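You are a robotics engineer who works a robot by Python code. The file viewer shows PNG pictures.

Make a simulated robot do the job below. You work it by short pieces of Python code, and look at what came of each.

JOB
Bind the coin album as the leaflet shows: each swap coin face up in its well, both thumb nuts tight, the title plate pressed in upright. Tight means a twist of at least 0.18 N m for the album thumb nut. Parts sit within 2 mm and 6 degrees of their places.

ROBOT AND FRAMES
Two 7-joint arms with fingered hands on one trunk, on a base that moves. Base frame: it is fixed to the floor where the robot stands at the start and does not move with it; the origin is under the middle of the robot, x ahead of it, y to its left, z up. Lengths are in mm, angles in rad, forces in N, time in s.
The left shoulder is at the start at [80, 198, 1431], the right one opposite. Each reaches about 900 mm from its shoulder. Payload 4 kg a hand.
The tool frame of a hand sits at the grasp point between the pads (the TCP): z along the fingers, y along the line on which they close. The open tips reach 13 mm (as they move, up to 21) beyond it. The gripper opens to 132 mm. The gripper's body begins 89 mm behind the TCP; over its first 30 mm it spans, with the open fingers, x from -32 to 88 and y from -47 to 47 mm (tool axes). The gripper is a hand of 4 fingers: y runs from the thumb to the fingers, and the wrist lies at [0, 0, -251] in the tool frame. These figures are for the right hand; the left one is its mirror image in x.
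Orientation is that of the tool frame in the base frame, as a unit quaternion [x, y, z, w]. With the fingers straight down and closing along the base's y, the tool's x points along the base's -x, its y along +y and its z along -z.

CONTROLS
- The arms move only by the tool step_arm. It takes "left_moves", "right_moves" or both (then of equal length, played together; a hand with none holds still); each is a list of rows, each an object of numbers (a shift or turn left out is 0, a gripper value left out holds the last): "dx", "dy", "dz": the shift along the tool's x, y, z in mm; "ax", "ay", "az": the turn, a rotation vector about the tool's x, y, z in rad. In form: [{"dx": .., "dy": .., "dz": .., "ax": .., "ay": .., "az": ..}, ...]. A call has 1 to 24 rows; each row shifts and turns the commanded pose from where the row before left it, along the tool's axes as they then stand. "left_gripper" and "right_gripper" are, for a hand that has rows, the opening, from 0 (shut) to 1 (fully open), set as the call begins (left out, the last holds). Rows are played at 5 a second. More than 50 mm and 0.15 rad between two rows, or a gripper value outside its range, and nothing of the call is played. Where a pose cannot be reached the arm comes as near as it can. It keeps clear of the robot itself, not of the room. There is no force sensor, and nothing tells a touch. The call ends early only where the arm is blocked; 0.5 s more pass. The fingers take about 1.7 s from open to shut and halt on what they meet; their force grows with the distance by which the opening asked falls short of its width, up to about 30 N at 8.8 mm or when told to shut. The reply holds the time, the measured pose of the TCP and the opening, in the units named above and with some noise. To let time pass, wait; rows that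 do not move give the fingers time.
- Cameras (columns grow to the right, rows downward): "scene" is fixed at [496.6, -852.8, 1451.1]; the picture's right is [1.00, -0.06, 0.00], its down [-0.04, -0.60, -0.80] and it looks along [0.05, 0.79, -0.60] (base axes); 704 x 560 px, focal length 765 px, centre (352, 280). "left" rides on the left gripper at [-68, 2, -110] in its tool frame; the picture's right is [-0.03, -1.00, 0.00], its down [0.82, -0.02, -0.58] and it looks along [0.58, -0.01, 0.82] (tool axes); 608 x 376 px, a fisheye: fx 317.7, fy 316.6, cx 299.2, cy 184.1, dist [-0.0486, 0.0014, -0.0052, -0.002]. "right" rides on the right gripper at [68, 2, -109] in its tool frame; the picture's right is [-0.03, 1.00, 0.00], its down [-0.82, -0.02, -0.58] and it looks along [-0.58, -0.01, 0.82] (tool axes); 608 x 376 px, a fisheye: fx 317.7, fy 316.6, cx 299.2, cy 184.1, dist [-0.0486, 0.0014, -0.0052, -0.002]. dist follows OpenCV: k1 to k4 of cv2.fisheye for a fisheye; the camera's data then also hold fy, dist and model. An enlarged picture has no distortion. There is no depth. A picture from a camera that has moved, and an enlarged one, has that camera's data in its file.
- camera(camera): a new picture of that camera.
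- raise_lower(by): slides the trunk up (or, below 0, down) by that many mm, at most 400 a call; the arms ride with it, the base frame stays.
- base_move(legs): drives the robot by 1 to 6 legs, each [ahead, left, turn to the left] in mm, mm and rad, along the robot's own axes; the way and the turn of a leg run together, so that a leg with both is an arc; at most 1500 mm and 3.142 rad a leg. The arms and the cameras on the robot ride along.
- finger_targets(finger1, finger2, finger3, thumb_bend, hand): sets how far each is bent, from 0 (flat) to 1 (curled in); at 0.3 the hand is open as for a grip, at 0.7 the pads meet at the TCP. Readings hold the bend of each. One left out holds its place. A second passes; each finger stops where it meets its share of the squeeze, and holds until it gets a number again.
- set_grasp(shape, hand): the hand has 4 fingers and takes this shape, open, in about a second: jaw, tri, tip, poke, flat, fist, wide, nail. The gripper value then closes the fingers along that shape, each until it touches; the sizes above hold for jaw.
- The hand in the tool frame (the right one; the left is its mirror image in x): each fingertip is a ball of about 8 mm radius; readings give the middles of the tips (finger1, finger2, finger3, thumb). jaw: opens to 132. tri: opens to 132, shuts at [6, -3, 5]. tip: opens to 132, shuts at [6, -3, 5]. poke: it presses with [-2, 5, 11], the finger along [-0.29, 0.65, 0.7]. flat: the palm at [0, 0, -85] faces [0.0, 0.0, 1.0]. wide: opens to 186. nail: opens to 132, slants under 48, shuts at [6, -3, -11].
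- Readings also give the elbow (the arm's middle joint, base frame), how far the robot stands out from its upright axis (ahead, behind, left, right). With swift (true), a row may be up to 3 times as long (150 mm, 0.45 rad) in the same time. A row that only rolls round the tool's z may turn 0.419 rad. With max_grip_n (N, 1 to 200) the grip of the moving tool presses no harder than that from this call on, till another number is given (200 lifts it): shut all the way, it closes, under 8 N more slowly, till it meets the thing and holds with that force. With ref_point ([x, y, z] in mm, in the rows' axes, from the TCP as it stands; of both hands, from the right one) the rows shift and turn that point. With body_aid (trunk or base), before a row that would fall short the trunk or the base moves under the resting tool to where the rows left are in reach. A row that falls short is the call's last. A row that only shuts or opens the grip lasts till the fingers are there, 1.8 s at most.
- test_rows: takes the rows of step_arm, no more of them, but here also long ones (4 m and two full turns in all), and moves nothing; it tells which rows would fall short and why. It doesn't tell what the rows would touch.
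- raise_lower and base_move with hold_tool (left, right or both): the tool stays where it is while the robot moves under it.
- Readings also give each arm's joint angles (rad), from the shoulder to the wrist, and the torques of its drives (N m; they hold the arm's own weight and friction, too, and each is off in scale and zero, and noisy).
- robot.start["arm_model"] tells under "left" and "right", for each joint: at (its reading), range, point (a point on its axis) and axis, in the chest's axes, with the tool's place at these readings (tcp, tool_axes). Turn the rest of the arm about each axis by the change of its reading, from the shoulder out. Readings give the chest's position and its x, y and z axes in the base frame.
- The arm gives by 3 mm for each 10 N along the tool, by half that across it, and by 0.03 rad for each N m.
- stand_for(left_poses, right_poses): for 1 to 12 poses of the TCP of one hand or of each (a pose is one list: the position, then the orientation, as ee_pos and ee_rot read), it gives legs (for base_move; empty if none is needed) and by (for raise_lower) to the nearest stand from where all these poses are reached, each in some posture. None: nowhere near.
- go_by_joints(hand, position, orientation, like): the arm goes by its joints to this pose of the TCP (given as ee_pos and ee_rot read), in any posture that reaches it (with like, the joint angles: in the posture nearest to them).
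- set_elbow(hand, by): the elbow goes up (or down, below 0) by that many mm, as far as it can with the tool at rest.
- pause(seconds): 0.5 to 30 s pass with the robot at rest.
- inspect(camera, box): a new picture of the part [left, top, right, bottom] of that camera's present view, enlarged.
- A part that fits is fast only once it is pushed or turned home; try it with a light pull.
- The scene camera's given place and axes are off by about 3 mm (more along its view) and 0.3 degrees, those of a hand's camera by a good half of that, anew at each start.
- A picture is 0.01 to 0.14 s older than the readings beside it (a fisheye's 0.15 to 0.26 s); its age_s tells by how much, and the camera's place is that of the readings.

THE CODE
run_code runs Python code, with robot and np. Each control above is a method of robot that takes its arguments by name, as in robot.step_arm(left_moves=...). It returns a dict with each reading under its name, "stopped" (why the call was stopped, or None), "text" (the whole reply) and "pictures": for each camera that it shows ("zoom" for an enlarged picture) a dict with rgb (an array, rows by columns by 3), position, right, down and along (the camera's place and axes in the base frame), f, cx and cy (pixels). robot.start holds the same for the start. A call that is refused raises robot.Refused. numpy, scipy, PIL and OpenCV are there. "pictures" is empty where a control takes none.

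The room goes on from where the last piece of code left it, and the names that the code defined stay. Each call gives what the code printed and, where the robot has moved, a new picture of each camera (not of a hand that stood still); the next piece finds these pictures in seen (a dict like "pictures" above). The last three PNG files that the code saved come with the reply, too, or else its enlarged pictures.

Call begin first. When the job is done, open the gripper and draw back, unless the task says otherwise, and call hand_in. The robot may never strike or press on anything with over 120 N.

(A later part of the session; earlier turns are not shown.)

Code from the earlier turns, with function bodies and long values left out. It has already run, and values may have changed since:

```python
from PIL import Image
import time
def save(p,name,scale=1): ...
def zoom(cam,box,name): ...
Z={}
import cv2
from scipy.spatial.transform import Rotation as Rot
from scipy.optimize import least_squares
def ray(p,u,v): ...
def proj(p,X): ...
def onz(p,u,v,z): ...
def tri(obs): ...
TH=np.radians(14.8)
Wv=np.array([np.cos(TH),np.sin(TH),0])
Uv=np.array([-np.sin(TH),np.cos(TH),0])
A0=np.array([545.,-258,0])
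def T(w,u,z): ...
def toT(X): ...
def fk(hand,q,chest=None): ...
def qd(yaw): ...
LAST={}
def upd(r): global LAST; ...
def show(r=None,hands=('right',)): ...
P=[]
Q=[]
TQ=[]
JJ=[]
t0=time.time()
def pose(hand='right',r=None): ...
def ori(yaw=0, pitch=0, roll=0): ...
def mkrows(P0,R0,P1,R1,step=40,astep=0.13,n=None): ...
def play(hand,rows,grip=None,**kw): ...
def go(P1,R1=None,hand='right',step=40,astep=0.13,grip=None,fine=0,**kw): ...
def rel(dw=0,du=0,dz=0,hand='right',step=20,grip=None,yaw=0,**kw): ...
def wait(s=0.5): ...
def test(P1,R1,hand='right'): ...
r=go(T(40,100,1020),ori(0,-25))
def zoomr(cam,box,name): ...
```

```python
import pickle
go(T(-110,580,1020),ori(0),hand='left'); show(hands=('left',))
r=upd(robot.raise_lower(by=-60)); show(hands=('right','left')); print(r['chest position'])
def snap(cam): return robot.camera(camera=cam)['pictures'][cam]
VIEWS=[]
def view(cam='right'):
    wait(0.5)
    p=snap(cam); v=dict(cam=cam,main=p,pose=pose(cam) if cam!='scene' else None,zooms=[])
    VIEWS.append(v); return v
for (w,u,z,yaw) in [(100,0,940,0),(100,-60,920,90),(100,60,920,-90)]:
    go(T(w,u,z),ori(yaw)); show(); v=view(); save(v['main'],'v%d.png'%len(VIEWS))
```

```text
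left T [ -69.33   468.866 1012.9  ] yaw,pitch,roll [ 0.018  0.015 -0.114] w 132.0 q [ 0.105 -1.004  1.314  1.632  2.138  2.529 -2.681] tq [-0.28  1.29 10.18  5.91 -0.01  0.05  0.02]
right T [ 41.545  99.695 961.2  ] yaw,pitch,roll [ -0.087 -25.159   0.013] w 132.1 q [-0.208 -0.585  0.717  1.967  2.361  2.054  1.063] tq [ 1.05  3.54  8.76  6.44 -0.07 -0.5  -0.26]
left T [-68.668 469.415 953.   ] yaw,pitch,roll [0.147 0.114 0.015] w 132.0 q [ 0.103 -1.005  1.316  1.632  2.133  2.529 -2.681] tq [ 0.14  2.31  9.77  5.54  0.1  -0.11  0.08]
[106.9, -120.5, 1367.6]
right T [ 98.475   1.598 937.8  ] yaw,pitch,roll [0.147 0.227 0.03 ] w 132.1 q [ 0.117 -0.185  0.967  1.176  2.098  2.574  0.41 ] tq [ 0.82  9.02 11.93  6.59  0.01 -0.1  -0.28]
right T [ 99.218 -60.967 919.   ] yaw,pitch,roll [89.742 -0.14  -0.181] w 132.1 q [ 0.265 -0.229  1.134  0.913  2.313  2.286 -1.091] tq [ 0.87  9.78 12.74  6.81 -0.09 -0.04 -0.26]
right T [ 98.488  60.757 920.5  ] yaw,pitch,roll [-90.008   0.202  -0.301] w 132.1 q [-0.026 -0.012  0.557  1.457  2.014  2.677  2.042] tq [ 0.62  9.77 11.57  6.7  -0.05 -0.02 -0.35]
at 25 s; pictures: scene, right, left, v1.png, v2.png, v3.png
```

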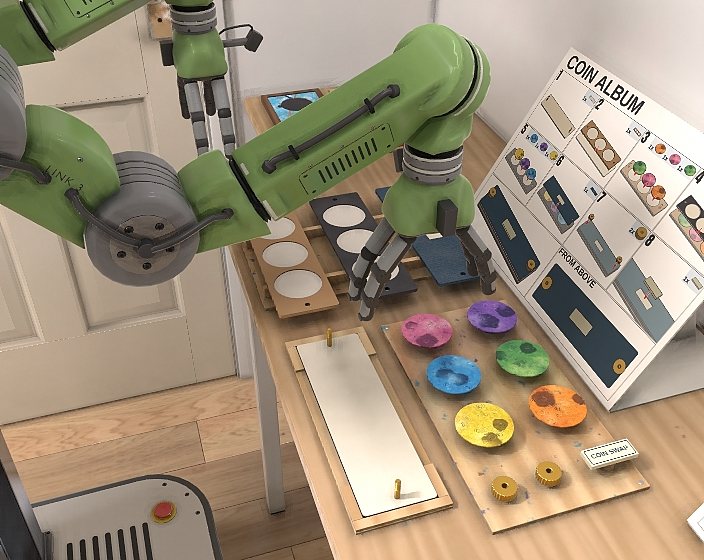

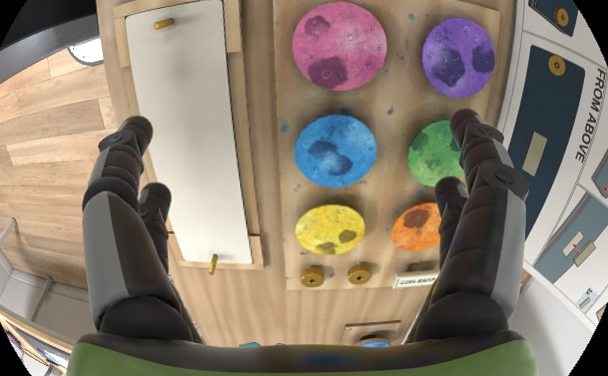

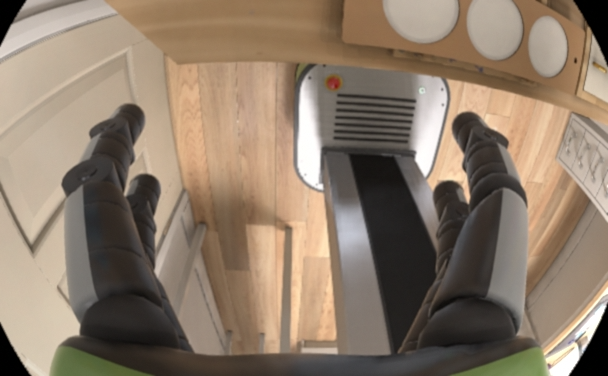

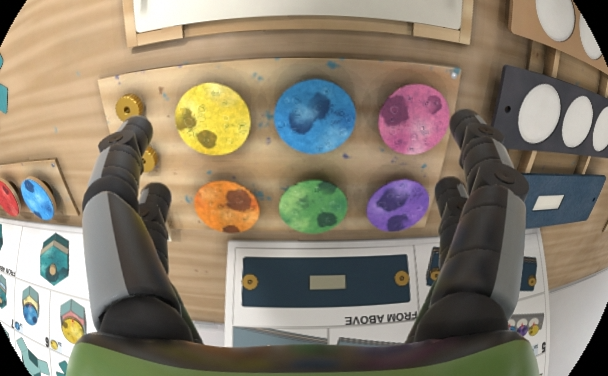

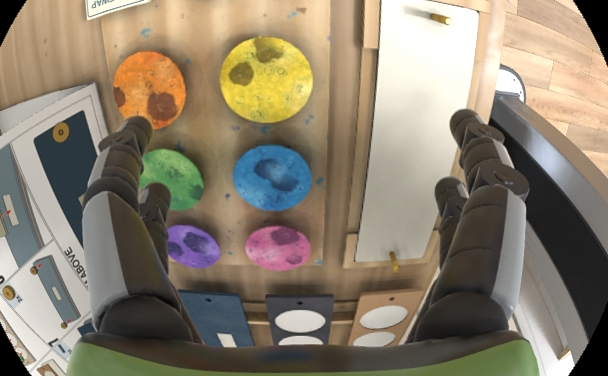

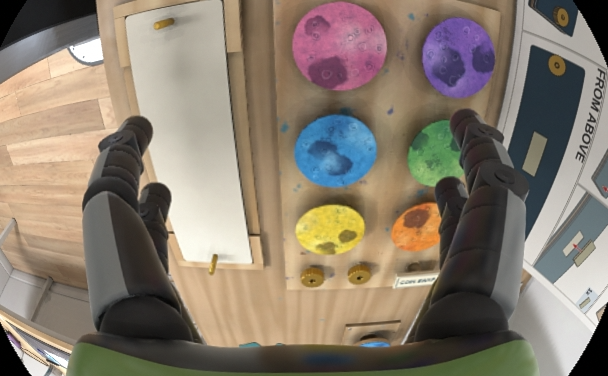

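```python
def go(P1,R1=None,hand='right',step=40,astep=0.13,grip=None,fine=0,**kw):
    P0,R0=pose(hand); P1=np.asarray(P1,float)
    if R1 is None: R1=R0
    r=play(hand,mkrows(P0,R0,P1,R1,step,astep),grip,**kw)
    P0,R0=pose(hand)
    if np.linalg.norm(P0-P1)>6 or (R0.inv()*R1).magnitude()>0.04:
        print('SHORT',toT(P0),toT(P1),(R0.inv()*R1).magnitude(),[ (k,r[k]) for k in r if k not in robot.start and k!='pictures'])
        raise RuntimeError('fell short')
    for k in range(fine):
        P0,R0=pose(hand)
        if np.linalg.norm(P0-P1)<0.25 and (R0.inv()*R1).magnitude()<0.003: break
        r=play(hand,mkrows(P0,R0,P1,R1,step,astep))
    return r
test(T(-110,580,980),ori(0),'left')
test(T(-50,600,990),ori(-60),'left')
test(T(-50,600,990),ori(60),'left')
```

```text
left hand would fall short: row 1, 2, 3, 4, 5, 6 (row 1: the arm would meet the robot's body; short by 20.0 mm and 0.0 rad; the last pose is in reach with the trunk moved by 50.0 mm; with body_aid the robot looks for a place from which the rows are in reach)
left fingertips at the last pose, as now bent (base frame): [[288.0, 350.0, 976.0], [253.0, 341.0, 976.0], [291.0, 198.0, 976.0], [326.0, 207.0, 976.0]]
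left hand would fall short: row 1, 2, 3, 4, 5, 6 (row 1: the arm would meet the robot's body; short by 23.0 mm and 0.175 rad; another posture of the arm reaches the last pose; with body_aid the robot looks for a place from which the rows are in reach)
left fingertips at the last pose, as now bent (base frame): [[408.0, 348.0, 987.0], [382.0, 374.0, 987.0], [277.0, 270.0, 986.0], [303.0, 244.0, 986.0]]
left hand would fall short: row 1, 2, 3, 4, 5, 6 (row 1: the arm would meet the robot's body; short by 23.0 mm and 0.175 rad; another posture of the arm reaches the last pose; with body_aid the robot looks for a place from which the rows are in reach)
left fingertips at the last pose, as now bent (base frame): [[276.0, 346.0, 987.0], [266.0, 311.0, 986.0], [409.0, 272.0, 987.0], [419.0, 307.0, 987.0]]
at 25 s; pictures: scene
```

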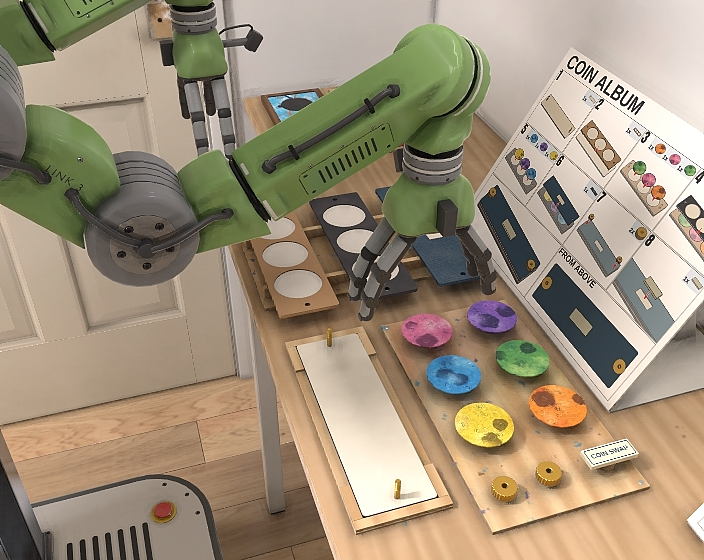

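```python
go(T(60,500,965),ori(0),hand='left'); go(T(60,620,965),ori(0),hand='left'); show(hands=('left',))
for (w,u,z,yaw) in [(150,20,900,-60),(160,-30,900,0),(60,-100,900,0),(40,-20,900,45),(0,0,900,90),(120,120,930,90),(50,280,930,90),(100,290,950,0),(0,0,960,0),(60,60,930,-45),(0,0,900,-90)]:
    try:
        go(T(w,u,z),ori(yaw))
    except RuntimeError as e:
        print(e)
    show(); v=view()
ims=[Image.fromarray(v['main']['rgb']) for v in VIEWS[3:]]
W=Image.new('RGB',(608*3,376*4))
for i,im in enumerate(ims): W.paste(im,((i%3)*608,(i//3)*376))
W.save('a.png')
```

```text
left T [ 61.429 619.667 961.6  ] yaw,pitch,roll [-0.322 -0.184 -0.37 ] w 132.0 q [ 0.449 -0.353  1.382  0.829  2.267  2.36  -2.908] tq [-0.36  9.51 13.31  6.17 -0.01 -0.11  0.04]
right T [151.101  19.137 899.1  ] yaw,pitch,roll [-59.828  -0.256  -0.018] w 132.1 q [0.065 0.202 0.38  1.323 2.196 2.443 1.609] tq [ 0.45 12.36 12.    6.74  0.02 -0.03 -0.26]
right T [160.856 -29.675 898.9  ] yaw,pitch,roll [0.147 0.198 0.257] w 132.1 q [0.169 0.215 0.483 1.173 2.241 2.391 0.499] tq [ 1.31 12.42 11.92  6.24 -0.09 -0.11 -0.24]
right T [ 59.862 -98.355 901.5  ] yaw,pitch,roll [ 0.018 -0.227 -0.03 ] w 132.1 q [ 0.386 -0.131  0.677  1.396  2.145  2.52   0.188] tq [ 0.43  9.54 11.5   6.45 -0.14  0.   -0.31]
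right T [ 38.962 -21.258 899.4  ] yaw,pitch,roll [45.045  0.114 -0.199] w 132.1 q [ 0.197 -0.342  0.829  1.447  2.155  2.499 -0.393] tq [ 0.58  7.81 11.06  6.31 -0.1  -0.02 -0.34]
right T [  0.193  -0.051 902.   ] yaw,pitch,roll [89.993 -0.07  -0.091] w 132.1 q [ 0.159 -0.576  0.998  1.485  2.196  2.45  -1.101] tq [ 0.97  5.29 10.48  6.28 -0.13  0.01 -0.27]
right T [122.284 119.115 928.4  ] yaw,pitch,roll [90.063 -0.021  0.161] w 132.1 q [-0.161 -0.068  0.871  1.126  2.161  2.496 -0.819] tq [ 0.66 11.08 12.04  6.89  0.02 -0.13 -0.27]
right T [ 47.905 278.399 930.3  ] yaw,pitch,roll [90.063  0.161  0.021] w 132.1 q [-0.574 -0.082  0.829  1.216  2.103  2.567 -0.461] tq [ 1.01 10.19 12.13  6.57 -0.04 -0.03 -0.3 ]
right T [ 99.865 291.459 952.1  ] yaw,pitch,roll [-0.55  -0.227 -0.028] w 132.1 q [-0.536  0.262  0.464  1.3    1.977  2.712  0.956] tq [ 1.64 13.23 11.61  6.23 -0.02 -0.09 -0.32]
right T [  1.293   0.589 959.7  ] yaw,pitch,roll [-0.322  0.099  0.128] w 132.1 q [ 0.161 -0.515  0.963  1.585  1.943  2.759  0.216] tq [ 0.84  4.52 10.86  6.36 -0.15 -0.01 -0.27]
right T [ 59.592  61.519 929.7  ] yaw,pitch,roll [-44.707   0.111  -0.03 ] w 132.1 q [-0.031 -0.152  0.572  1.602  1.963  2.735  1.206] tq [ 1.74  7.7  10.25  6.66  0.06 -0.1  -0.35]
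right T [ -2.215  -0.553 900.9  ] yaw,pitch,roll [-89.937   0.14    0.182] w 132.1 q [ 0.162 -0.246  0.367  1.871  2.054  2.632  1.892] tq [ 0.73  5.02  8.71  6.39 -0.03  0.02 -0.28]
at 55 s; pictures: scene, right, left, a.png
```

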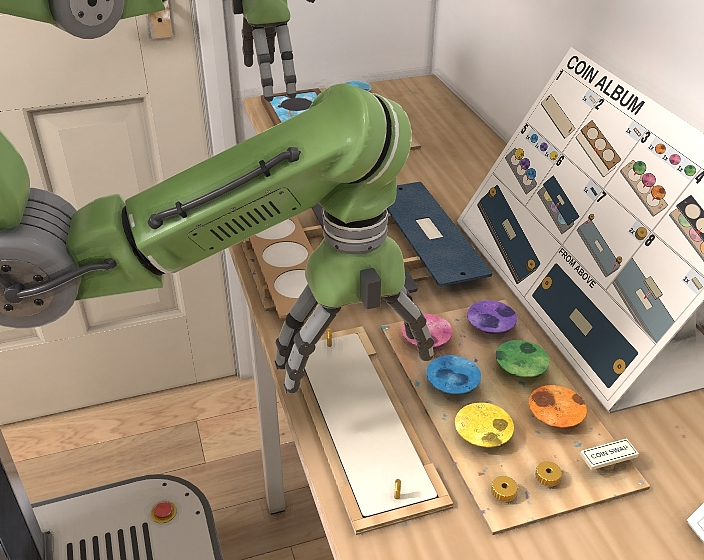

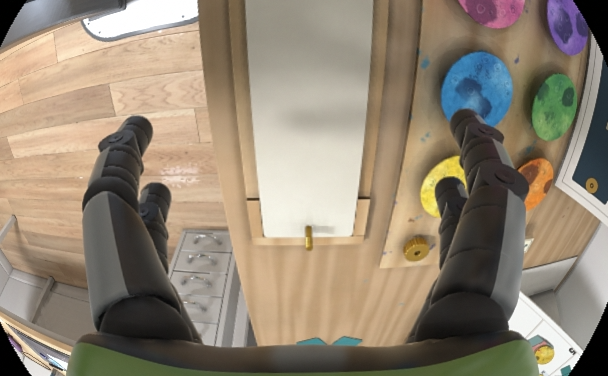

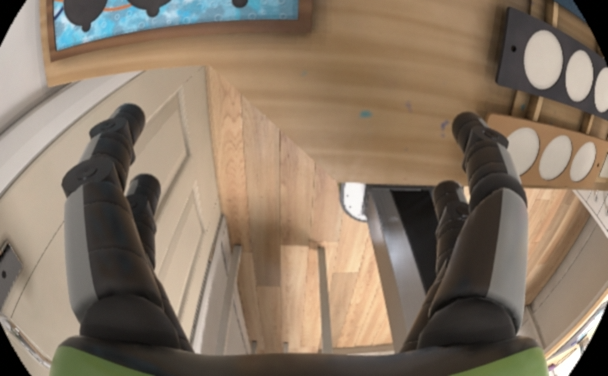

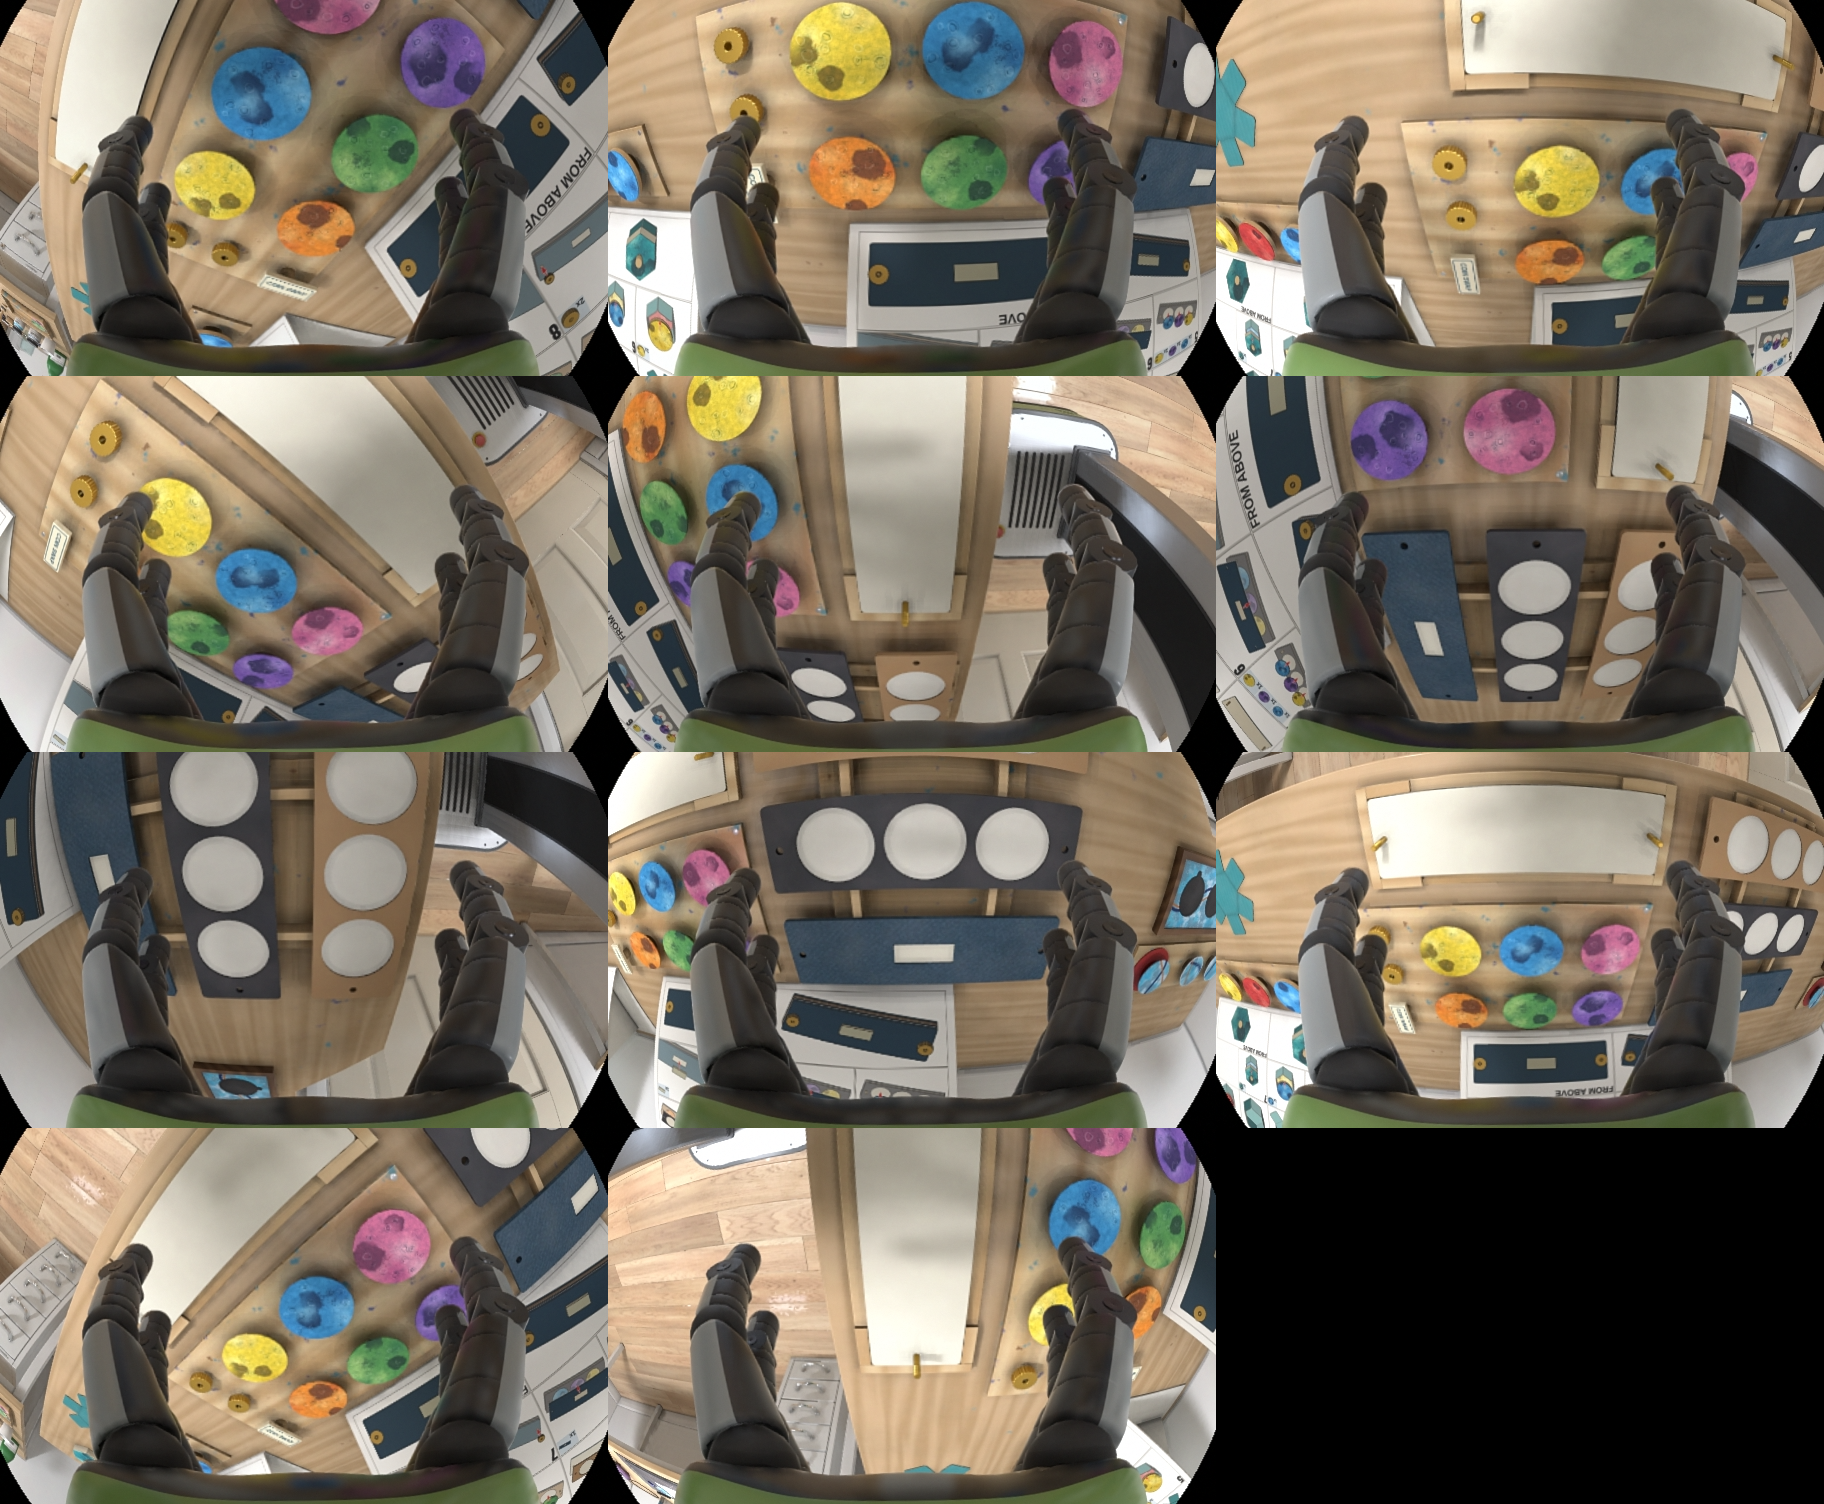

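```python
from scipy import ndimage as ndi
def Cmat(p):
    M=np.array([p['right'],p['down'],p['along']],float).T
    U_,s,Vt=np.linalg.svd(M); return U_@Vt
CAL={'right':np.zeros(6),'left':np.zeros(6),'scene':np.zeros(6)}
def corr(p,main,e):
    # apply the mount error e (rotvec, shift in the main camera's frame)
    Cm=Cmat(main); dR=Cm@Rot.from_rotvec(e[:3]).as_matrix()@Cm.T
    q=dict(p); C=dR@Cmat(p)
    q['right'],q['down'],q['along']=C[:,0],C[:,1],C[:,2]; q['position']=np.array(p['position'])+Cm@e[3:]
    return q
def grid(c,half,res):
    hw,hu=(half,half) if np.isscalar(half) else half
    ws=c[0]+hw-(np.arange(int(round(2*hw/res))+1))*res; us=c[1]+hu-(np.arange(int(round(2*hu/res))+1))*res
    U_,W_=np.meshgrid(us,ws)
    return A0+W_[...,None]*Wv+U_[...,None]*Uv+np.array([0,0,c[2]])
def ortho(p,c,half,res=0.25,img=None,interp=cv2.INTER_CUBIC):
    uv=proj(p,grid(c,half,res)).astype(np.float32)
    return cv2.remap(p['rgb'] if img is None else img,uv[...,0],uv[...,1],interp)
FM=np.full((376,608),255,np.uint8)
for poly in [[(60,376),(68,338),(88,325),(78,200),(92,135),(135,108),(160,125),(152,172),(176,185),(178,270),(208,338),(400,338),(428,290),(428,185),(450,168),(444,112),(470,102),(510,130),(535,178),(528,320),(548,376)]]:
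    cv2.fillPoly(FM,[np.array(poly)],0)
yy,xx=np.mgrid[:376,:608]; FM[np.hypot(xx-299,yy-184)>305]=0; FM[:2]=0; FM[:,:2]=0;FM[:,-2:]=0
COIN={'yellow':[118,-69,825],'orange':[208,-70,825],'blue':[118,11,825],'green':[207,10,825],'pink':[118,92,825],'purple':[207,91,825]}
W=Image.new('RGB',(4*401,2*721))
for i,k in enumerate([0,1,2,3,4,6,11,12]):
    v=VIEWS[k]; o=ortho(v['main'],[150,-10,825],(180,100),0.5) 
    o=ortho(v['main'],[150,-10,825],(100,180),0.5); W.paste(Image.fromarray(np.rot90(o)),((i%4)*401,(i//4)*721))
W.save('a.png')
```

```text
at 55 s; pictures: a.png
```

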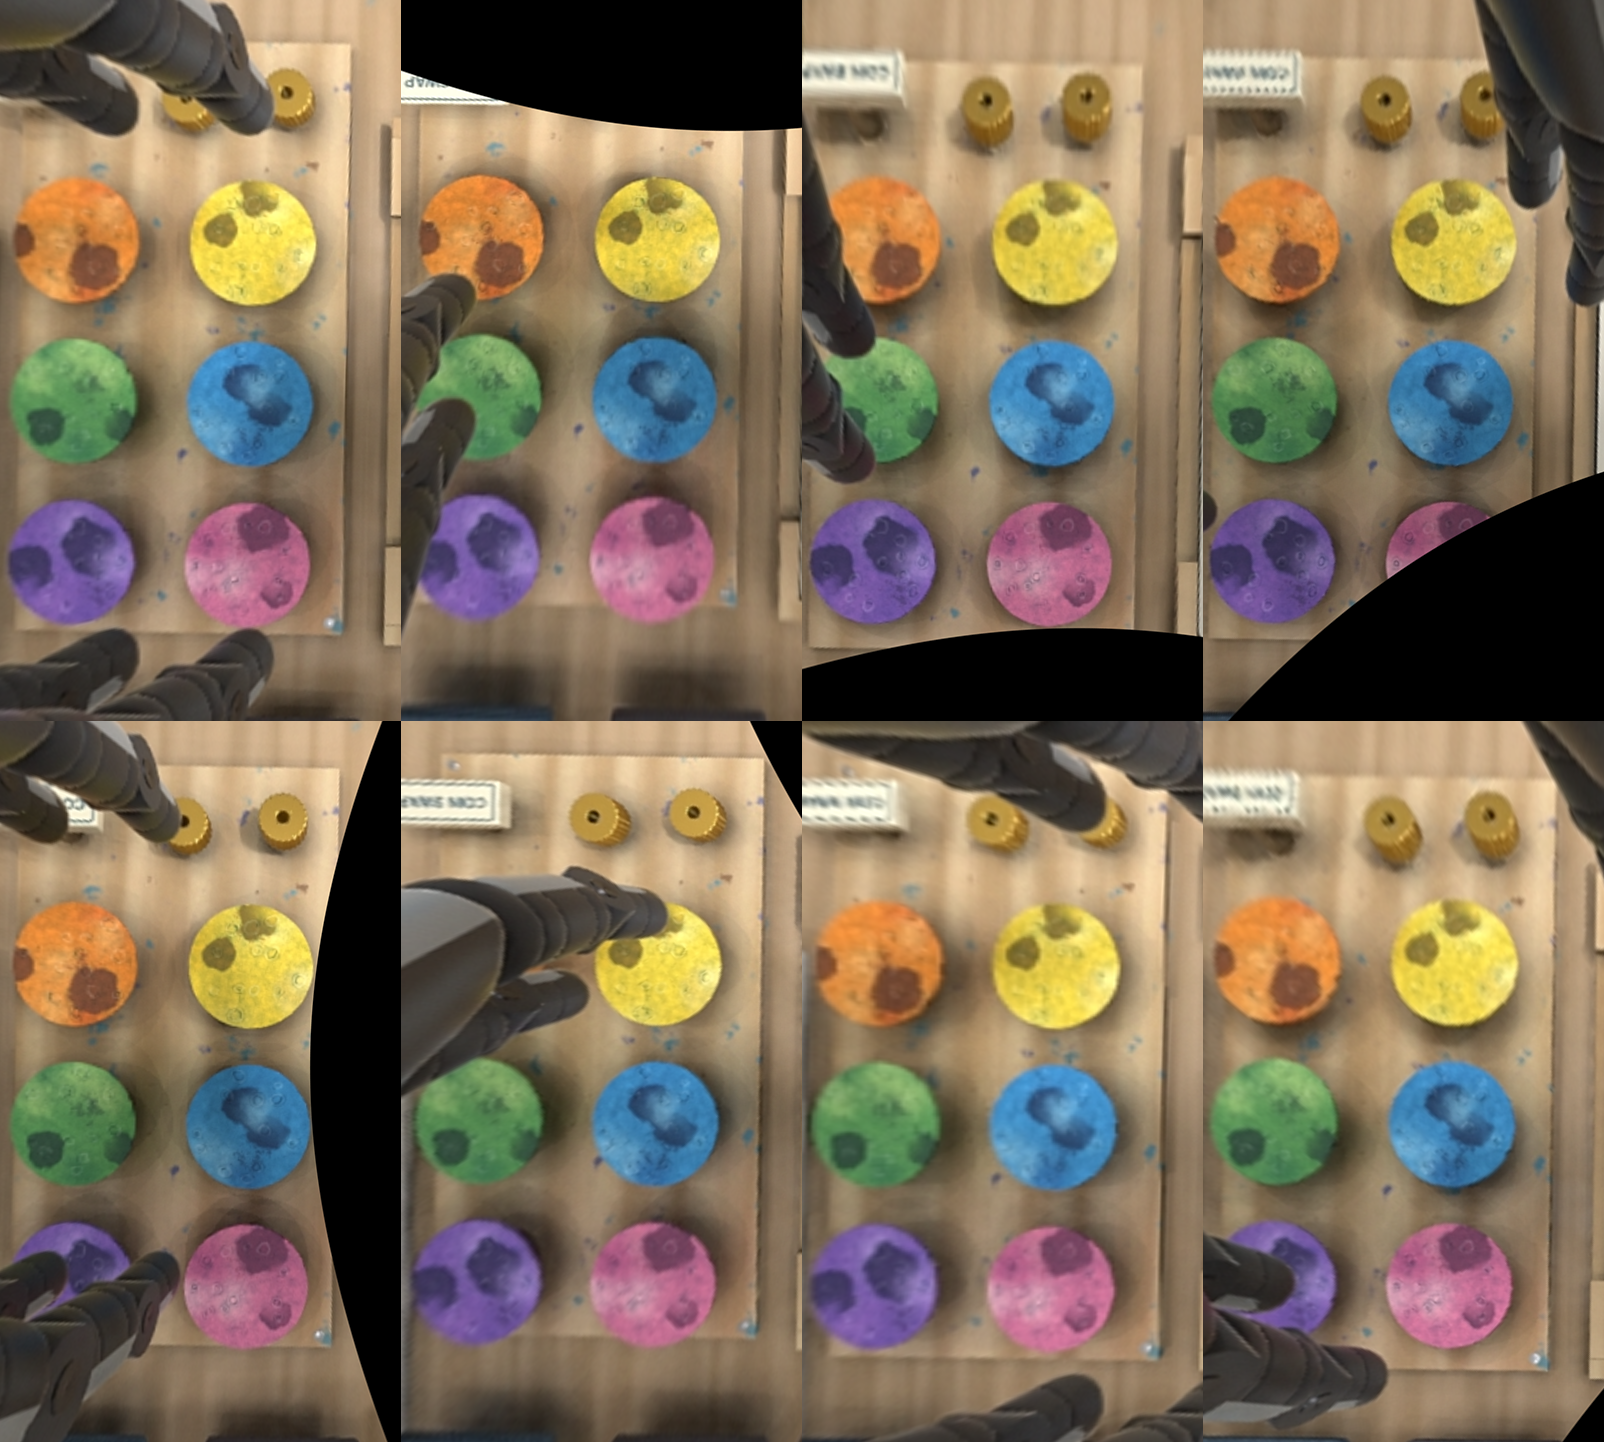

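```python
def bp(im,s1=1.5,s2=14):
    g=np.log(im.astype(np.float32).mean(-1)+20) if im.ndim==3 else im.astype(np.float32)
    return cv2.GaussianBlur(g,(0,0),s1)-cv2.GaussianBlur(g,(0,0),s2)
def reg(ref,im,mask,rng=24):
    # shift (dx,dy) so that im(x+d) ~ ref(x), over mask
    a=bp(ref); b=bp(im); m=mask.astype(np.float32)
    t=a[rng:-rng,rng:-rng]; mm=m[rng:-rng,rng:-rng]
    res=cv2.matchTemplate(b,t,cv2.TM_CCOEFF_NORMED,mask=mm); res=np.nan_to_num(res)
    j,i=np.unravel_index(res.argmax(),res.shape); s=res[j,i]
    if not(0<i<res.shape[1]-1 and 0<j<res.shape[0]-1): return None,0
    dx=(res[j,i-1]-res[j,i+1])/(2*(res[j,i-1]-2*s+res[j,i+1])); dy=(res[j-1,i]-res[j+1,i])/(2*(res[j-1,i]-2*s+res[j+1,i]))
    return np.array([i+dx-rng,j+dy-rng]),s
def zoomat(cam,main,X,halfpx,name=None):
    u,v=proj(main,X); H,Wd=main['rgb'].shape[:2]
    b=[int(round(max(0,u-halfpx))),int(round(max(0,v-halfpx))),int(round(min(Wd,u+halfpx))),int(round(min(H,v+halfpx)))]
    p=robot.inspect(camera=cam,box=b)['pictures']['zoom']
    if name: save(p,name)
    return p
def disc(n,rpx): 
    y,x=np.mgrid[:n,:n]-(n-1)/2; return np.hypot(x,y)<rpx
go(T(150,0,920),ori(0)); v=view()
for cam,main in (('right',v['main']),('scene',None)):
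    if main is None:
        go(T(-30,100,1000),ori(0)); wait(); main=snap('scene'); SM=main
    for name in ['yellow','blue','green']:
        c=np.array([COIN[name][0]+2,COIN[name][1],825]); z=zoomat(cam,main,T(*c),55)
        a=ortho(z,c,36); b=ortho(main,c,36); d,s=reg(a,b,disc(a.shape[0],110))
        Xs=T(c[0]-d[1]*.25,c[1]-d[0]*.25,825)
        print(cam,name,'main px offset',proj(main,Xs)-proj(main,T(*c)),s,z['f']/main['f'])
```

```text
right yellow main px offset [-0.449 -0.475] 0.98075897 3.6735914384639594
right blue main px offset [-0.604 -0.64 ] 0.9348237 4.457349700975763
right green main px offset [-0.679 -0.652] 0.9303999 5.3210576015108595
scene yellow main px offset [-0.365 -0.401] 0.9183692 5.091087297438578
scene blue main px offset [-0.422 -0.386] 0.94160336 5.091087297438578
scene green main px offset [-0.388 -0.401] 0.9100352 5.091087297438578
at 61 s; pictures: scene, right, 106_zoom.png, 107_zoom.png, 108_zoom.png
```

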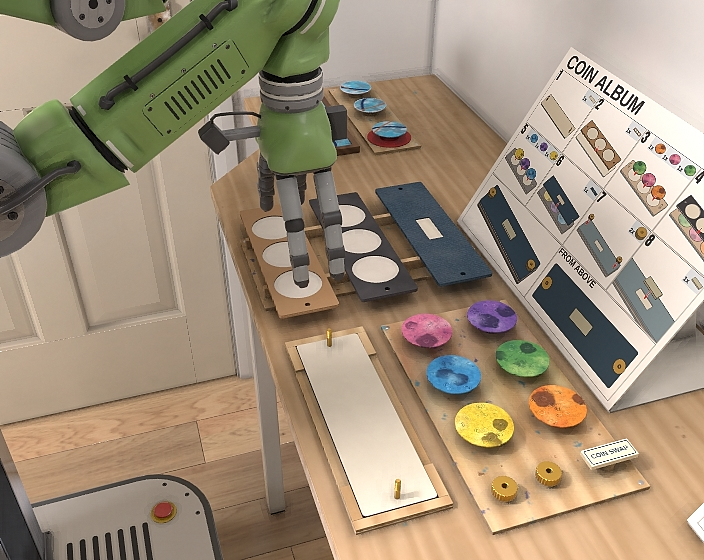

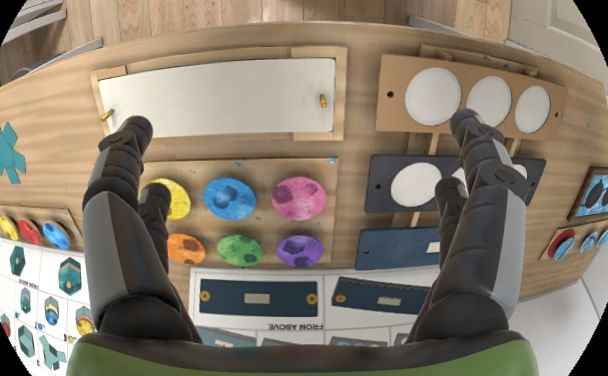

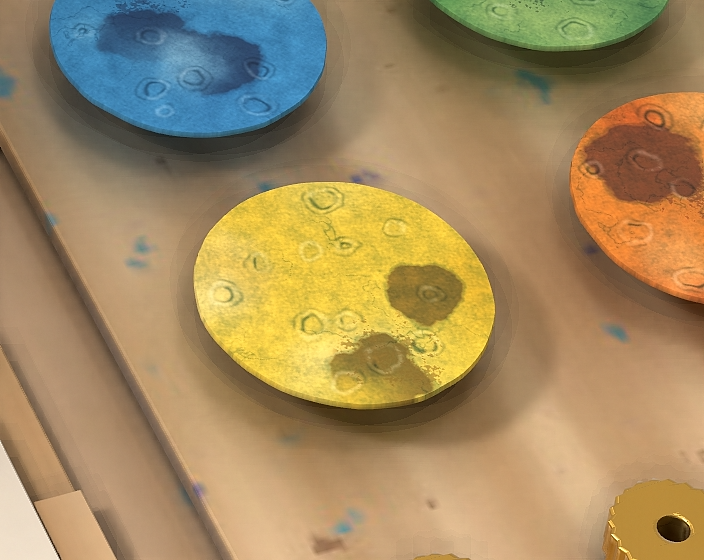

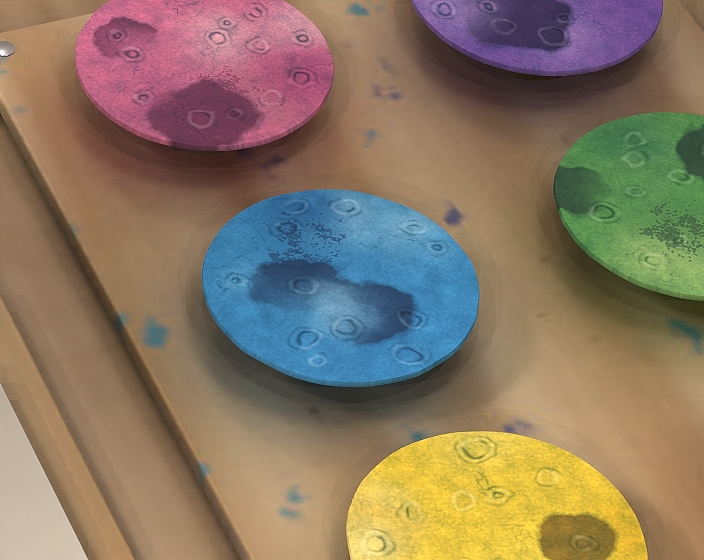

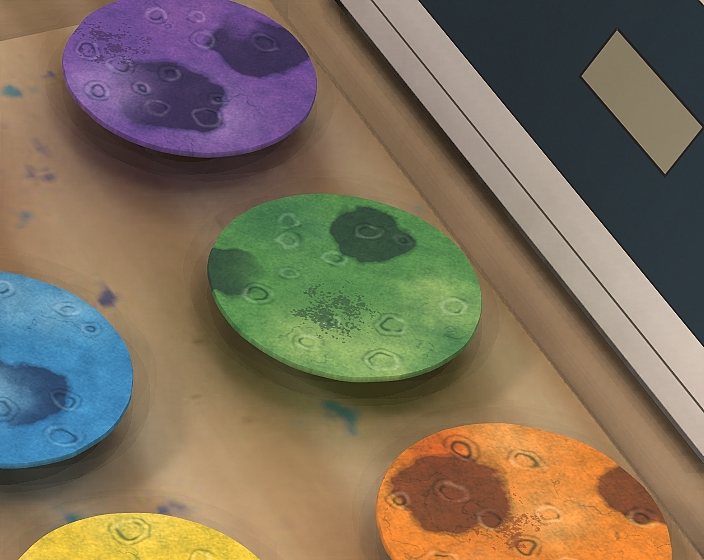

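```python
def fixpx(p):
    q=dict(p); o=0.68 if p.get('model')=='fisheye' else 0.5
    q['cx']=p['cx']-o; q['cy']=p['cy']-o; return q
def cal(p,main,cam,e=None): return corr(fixpx(p),main,CAL[cam] if e is None else e)
# scene zooms of the coins, pages
SZ={k:zoomat('scene',SM,T(*c),50) for k,c in COIN.items()}
LM={k:np.array([c[0]+2.,c[1],c[2]]) for k,c in COIN.items()}
def gather():
    obs=[]
    for k,c in LM.items():
        ps=cal(SZ[k],SM,'scene'); ref=ortho(ps,c,40); n=ref.shape[0]
        obs.append((k,-1,proj(ps,T(*c))))
        for i,v in enumerate(VIEWS):
            p=cal(v['main'],v['main'],'right')
            m=ortho(p,c,40,img=FM,interp=cv2.INTER_NEAREST)
            if (m[disc(n,130)]==0).any(): continue
            d,s=reg(ref,ortho(p,c,40),disc(n,104),rng=36)
            if d is None or s<0.75: continue
            obs.append((k,i,proj(p,T(c[0]-d[1]*.25,c[1]-d[0]*.25,c[2]))))
    return obs
def BA(obs,sp=0.3,sr=0.001,verbose=True):
    keys=list(LM); nv=len(VIEWS)
    def unpack(x): return x[:6],x[6:12],x[12:12+3*len(keys)].reshape(-1,3),x[12+3*len(keys):].reshape(nv,6)
    def f(x,raw=False):
        er,es,X,dv=unpack(x); res=[]
        ps=[cal(v['main'],v['main'],'right',er+dv[i]) for i,v in enumerate(VIEWS)]
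        for k,i,uv in obs:
            Xw=T(*X[keys.index(k)])
            if i<0: res+=list((proj(cal(SZ[k],SM,'scene',es),Xw)-uv)/0.6)
            else: res+=list((proj(ps[i],Xw)-uv)/0.15)
        if raw: return np.array(res)
        res+=list(er[:3]/0.004)+list(er[3:]/2)+list(es[:3]/0.006)+list(es[3:]/np.array([3,3,6]))
        res+=list((dv[:,:3]/sr).ravel())+list((dv[:,3:]/sp).ravel())
        return np.array(res)
    x0=np.concatenate([CAL['right'],CAL['scene'],np.array([LM[k] for k in keys]).ravel(),np.zeros(6*nv)])
    sc=np.concatenate([[1e-3]*3,[1]*3,[1e-3]*3,[1]*3,[1]*3*len(keys),([1e-3]*3+[1]*3)*nv])
    s=least_squares(f,x0,x_scale=sc,loss='soft_l1',f_scale=2)
    er,es,X,dv=unpack(s.x); CAL['right']=er.copy(); CAL['scene']=es.copy()
    for k,Xk in zip(keys,X): LM[k]=Xk.copy()
    cov=np.linalg.inv(s.jac.T@s.jac); sd=np.sqrt(np.diag(cov))
    if verbose:
        print('n',len(obs),'rms',np.sqrt(np.mean(f(s.x,True)**2)))
        print('right',np.degrees(er[:3]),er[3:],'sd',np.degrees(sd[:3]),sd[3:6]); print('scene',np.degrees(es[:3]),es[3:],'sd',np.degrees(sd[6:9]),sd[9:12])
        for k in keys: print(k,LM[k])
        print(sd[12:15]); print(np.c_[np.degrees(dv[:,:3]),dv[:,3:]])
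    return dv
obs=gather(); BA(obs,verbose=False); obs=gather(); dv=BA(obs)
Image.new('RGB',(8,8)).save('a.png')
```

```text
n 51 rms 0.3454374454577124
right [ 0.123 -0.025 -0.015] [-1.584 -1.2   -1.862] sd [0.066 0.068 0.062] [0.312 1.174 1.642]
scene [0.079 0.334 0.056] [1.254 0.964 2.924] sd [0.108 0.1   0.104] [1.627 2.036 1.874]
yellow [126.607 -68.524 822.986]
orange [216.876 -69.764 822.861]
blue [127.071  11.416 822.867]
green [216.282  10.352 822.803]
pink [127.415  92.706 822.915]
purple [217.022  91.776 822.855]
[0.196 0.206 2.027]
[[-0.008  0.072 -0.033  0.347 -0.009 -0.077]
 [-0.123  0.043 -0.007  0.274  0.668 -0.053]
 [-0.02   0.012 -0.044  0.004  0.035  0.077]
 [ 0.01   0.03  -0.006  0.116 -0.115  0.063]
 [-0.02  -0.044 -0.031 -0.644  0.123 -0.443]
 [ 0.022 -0.012 -0.003 -0.082 -0.026  0.112]
 [-0.023  0.066 -0.01   0.426  0.218  0.06 ]
 [ 0.047 -0.094  0.033 -0.26  -0.314 -0.356]
 [ 0.003  0.002  0.008  0.055 -0.002 -0.043]
 [-0.    -0.     0.     0.     0.     0.   ]
 [ 0.033  0.036  0.061  0.074 -0.16   0.162]
 [ 0.032 -0.081  0.017 -0.294 -0.183  0.14 ]
 [ 0.09  -0.008 -0.008  0.025 -0.509  0.122]
 [ 0.013  0.016 -0.01   0.04  -0.087 -0.077]
 [-0.074 -0.058  0.037 -0.234  0.534  0.157]]
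at 61 s; pictures: a.png
```

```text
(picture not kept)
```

```python
for (w,u,z,yaw,pi,ro) in [(90,10,930,0,-25,0),(150,10,920,0,15,0),(130,40,920,0,0,28),(130,-10,920,0,0,-28),(140,40,920,90,0,25),(130,-30,920,90,-22,0),(150,-20,920,-90,0,-25),(140,50,930,-90,20,0),(170,10,890,0,0,0)]:
    try:
        go(T(w,u,z),ori(yaw,pi,ro))
    except RuntimeError as e:
        print(e)
    show(); v=view()
obs=gather(); BA(obs,sp=0.4,sr=0.0015,verbose=False); obs=gather(); dv=BA(obs,sp=0.4,sr=0.0015)
```

```text
right T [ 91.878  10.685 929.8  ] yaw,pitch,roll [ -0.146 -24.594   0.218] w 132.1 q [ 0.131 -0.452  0.693  1.749  2.592  1.895  0.846] tq [ 0.49  4.4  10.    7.42 -0.09 -0.39 -0.29]
right T [149.8    10.689 919.1  ] yaw,pitch,roll [-0.076 15.295  0.006] w 132.1 q [0.075 0.312 0.733 0.677 2.039 2.625 0.41 ] tq [ 1.21 15.21 12.87  6.26 -0.11  0.11 -0.3 ]
right T [128.145  38.338 920.6  ] yaw,pitch,roll [-0.087 -0.319 27.723] w 132.1 q [0.284 0.065 0.658 1.121 2.648 2.513 0.454] tq [ 0.68 12.36 12.03  6.24  0.47  0.26 -0.27]
right T [129.569  -9.513 920.5  ] yaw,pitch,roll [ -0.036   0.113 -27.862] w 132.1 q [-0.133 -0.017  0.756  1.094  1.747  2.372  0.675] tq [ 1.41 11.05 12.02  6.88 -0.46 -0.38 -0.33]
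right T [140.938  40.957 920.4  ] yaw,pitch,roll [90.54   0.087 25.069] w 132.1 q [ 0.016  0.497  0.757  0.248  2.138  2.515 -1.018] tq [ 1.09 16.46 13.03  6.11 -0.1   0.26 -0.26]
right T [128.566 -30.142 919.4  ] yaw,pitch,roll [ 90.156 -22.011  -0.26 ] w 132.1 q [ 0.38   0.005  0.988  0.731  2.641  2.346 -1.169] tq [ 0.51 12.51 12.24  6.28  0.28  0.25 -0.29]
SHORT [143.215 -24.807 918.8  ] [150. -20. 920.] 1.2288543924544764 [('right hand out of reach, approached as far as the arm can', 'row 15 (row 15: joint 4, 7 at its end (1 is at the shoulder); short by 1.0 mm and 0.087 rad)'), ("right joints allow a turn about the tool's z of", [6.283, 0.0])]
fell short
right T [143.215 -24.807 918.8  ] yaw,pitch,roll [-157.75   -18.472  -27.755] w 132.1 q [ 0.271  0.81   0.497  0.014  2.468  2.358 -3.023] tq [ 0.83 18.08 12.85  5.59  0.2   0.48 -0.27]
SHORT [143.001 -24.44  918.8  ] [140.  50. 930.] 1.4089649027363056 [('right hand out of reach, approached as far as the arm can', 'row 1 (row 1: joint 4, 7 at its end (1 is at the shoulder); short by 7.0 mm and 0.122 rad)'), ("right joints allow a turn about the tool's z of", [6.283, 0.0])]
fell short
right T [143.001 -24.44  918.8  ] yaw,pitch,roll [-157.834  -18.645  -27.678] w 132.1 q [ 0.271  0.808  0.501  0.014  2.468  2.36  -3.023] tq [ 1.01 18.68 12.24  5.48  0.19  0.45 -0.3 ]
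SHORT [144.61  -23.831 918.7  ] [170.  10. 890.] 2.846288206222749 [('right hand out of reach, approached as far as the arm can', 'row 1 (row 1: joint 4, 7 at its end (1 is at the shoulder); short by 2.0 mm and 0.122 rad)'), ("right joints allow a turn about the tool's z of", [6.283, 0.0])]
fell short
right T [144.61  -23.831 918.7  ] yaw,pitch,roll [-157.75   -18.472  -27.755] w 132.1 q [ 0.269  0.812  0.492  0.017  2.47   2.358 -3.021] tq [ 0.69 18.39 11.82  5.23  0.12  0.49 -0.37]
n 73 rms 0.322460968202747
right [ 0.087 -0.043  0.034] [-1.149 -1.242 -2.239] sd [0.063 0.072 0.065] [0.29  0.394 0.463]
scene [0.085 0.328 0.136] [1.117 0.404 1.464] sd [0.097 0.098 0.101] [1.593 1.677 1.812]
yellow [126.465 -68.305 823.263]
orange [216.727 -69.856 823.101]
blue [126.913  11.41  823.168]
green [216.161  10.28  823.058]
pink [127.238  92.894 823.383]
purple [217.103  92.064 823.275]
[0.195 0.2   0.501]
[[-0.006  0.048 -0.049  0.185 -0.044 -0.205]
 [-0.175  0.038 -0.028  0.13   0.669 -0.104]
 [-0.017 -0.039 -0.06  -0.265 -0.018  0.082]
 [ 0.014 -0.002 -0.013 -0.2   -0.126 -0.028]
 [-0.019 -0.08  -0.035 -0.865  0.146 -0.632]
 [ 0.043 -0.049 -0.    -0.232 -0.069  0.16 ]
 [-0.028  0.07   0.003  0.334  0.309  0.063]
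 [ 0.034 -0.12   0.016 -0.287 -0.144 -0.339]
 [-0.031 -0.038  0.009 -0.117  0.212 -0.049]
 [ 0.    -0.     0.     0.    -0.     0.   ]
 [ 0.023  0.031  0.062  0.009 -0.033  0.185]
 [ 0.048 -0.11   0.033 -0.298 -0.219  0.02 ]
 [ 0.11  -0.049 -0.01  -0.107 -0.55   0.064]
 [ 0.025 -0.012 -0.034 -0.063 -0.174  0.016]
 [-0.074 -0.096  0.043 -0.403  0.563 -0.027]
 [ 0.     0.028  0.027  0.18  -0.302  0.378]
 [ 0.019  0.017 -0.003  0.08  -0.182 -0.544]
 [-0.037  0.032 -0.04   0.024  0.255  0.271]
 [-0.061  0.069  0.006  0.433  0.264  0.346]
 [ 0.076  0.069  0.003  0.366 -0.457 -0.358]
 [-0.044  0.04   0.03   0.146  0.382  0.946]
 [ 0.005  0.034  0.015  0.217 -0.024 -0.019]
 [ 0.011  0.021  0.009  0.132 -0.058 -0.031]
 [ 0.059  0.051  0.019  0.329 -0.316 -0.145]]
at 82 s; pictures: scene, right
```

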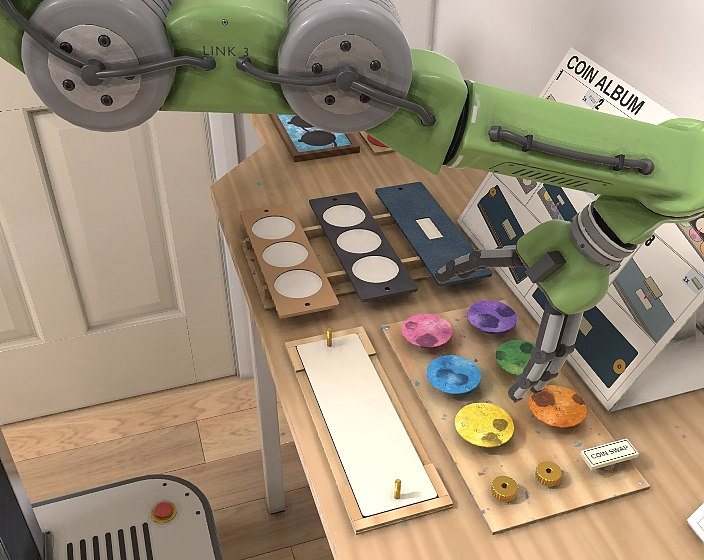

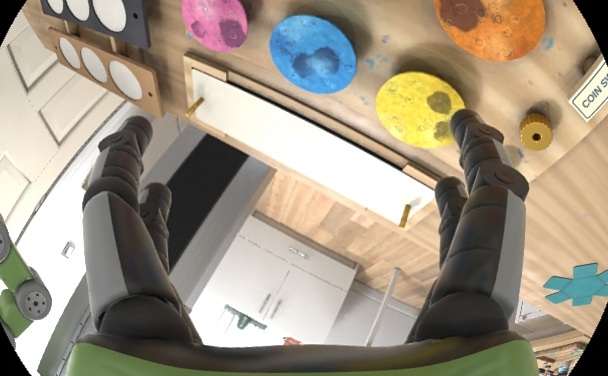

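```python
def ypr(hand='right',r=None):
    r=r or LAST
    R=Rot.from_quat(r[hand+'_ee_rot']); e=np.degrees((Rot.from_euler('z',-TH)*R*qd(0).inv()).as_euler('ZYX'))
    q=r[hand+'_joint angles']
    est=np.degrees(0.45-q[6]-q[0]) if hand=='right' else np.degrees(-2.55-q[6]+q[0])
    e[0]+=360*np.round((est-e[0])/360)
    return e
def here(hand='right'): return toT(pose(hand)[0])
def rows_path(poses):
    rows=[]
    for (P0,R0),(P1,R1) in zip(poses[:-1],poses[1:]):
        d=R0.inv().apply(P1-P0); a=(R0.inv()*R1).as_rotvec()
        rows.append(dict(dx=float(d[0]),dy=float(d[1]),dz=float(d[2]),ax=float(a[0]),ay=float(a[1]),az=float(a[2])))
    return rows
def plan(c,e,hand,step,astep):
    c0=here(hand); e0=ypr(hand); c=np.asarray(c,float); e=np.asarray(e,float)
    n=max(1,int(np.ceil(np.linalg.norm(c-c0)/step)),int(np.ceil(np.radians(np.abs(e-e0).sum())/astep)))
    return rows_path([(T(*(c0+(c-c0)*i/n)),ori(*(e0+(e-e0)*i/n))) for i in range(n+1)])
def mv(w,u,z,yaw,pitch=0,roll=0,hand='right',step=40,astep=0.14,grip=None,fine=0,tol=6,**kw):
    c=np.array([w,u,z],float); e=np.array([yaw,pitch,roll],float)
    r=play(hand,plan(c,e,hand,step,astep),grip,**kw)
    if np.linalg.norm(here(hand)-c)>tol or np.abs(ypr(hand)-e).max()>2.5:
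        print('SHORT',here(hand),ypr(hand),c,e,[(k,r[k]) for k in r if k not in robot.start and k!='pictures'])
        raise RuntimeError('fell short')
    for k in range(fine):
        if np.linalg.norm(here(hand)-c)<0.5 and np.abs(ypr(hand)-e).max()<0.2: break
        r=play(hand,plan(c,e,hand,step,astep))
    return r
def tst(w,u,z,yaw,pitch=0,roll=0,hand='right'):
    rows=plan([w,u,z],[yaw,pitch,roll],hand,60,0.3)
    print(robot.test_rows(**{hand+'_moves':rows})['text'].split('\n')[0])
def show(hands=('right',)):
    for h in hands: print(h,'T',here(h),'ypr',ypr(h),'w',LAST[h+'_gripper_width'],'q',np.array(LAST[h+'_joint angles']),'tq',np.array(LAST[h+'_joint torques']))
show(('right','left'))
mv(80,-24,925,180,0,0); show()
mv(20,-100,900,0); show()
```

```text
right T [144.223 -23.729 918.6  ] ypr [202.241 -18.511 -27.646] w 132.1 q [ 0.269  0.81   0.494  0.017  2.47   2.358 -3.021] tq [ 0.99 19.07 12.12  5.53  0.21  0.46 -0.29]
left T [ 60.884 618.776 964.2  ] ypr [-0.436 -0.455 -0.057] w 132.0 q [ 0.445 -0.347  1.377  0.864  2.222  2.419 -2.95 ] tq [-0.09  9.74 13.06  5.84  0.05 -0.05  0.04]
right T [ 81.374 -23.982 925.2  ] ypr [180.261   0.      0.   ] w 132.1 q [ 0.187 -0.45   1.429  0.789  2.363  2.204 -2.538] tq [ 1.25  7.62 13.1   6.86 -0.09  0.1  -0.33]
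right T [ 17.717 -99.321 898.6  ] ypr [ 0.018  0.37  -0.183] w 132.1 q [ 0.428 -0.374  0.927  1.344  2.201  2.44   0.204] tq [ 0.72  7.75 11.11  6.31 -0.06 -0.05 -0.31]
at 90 s; pictures: scene, right
```

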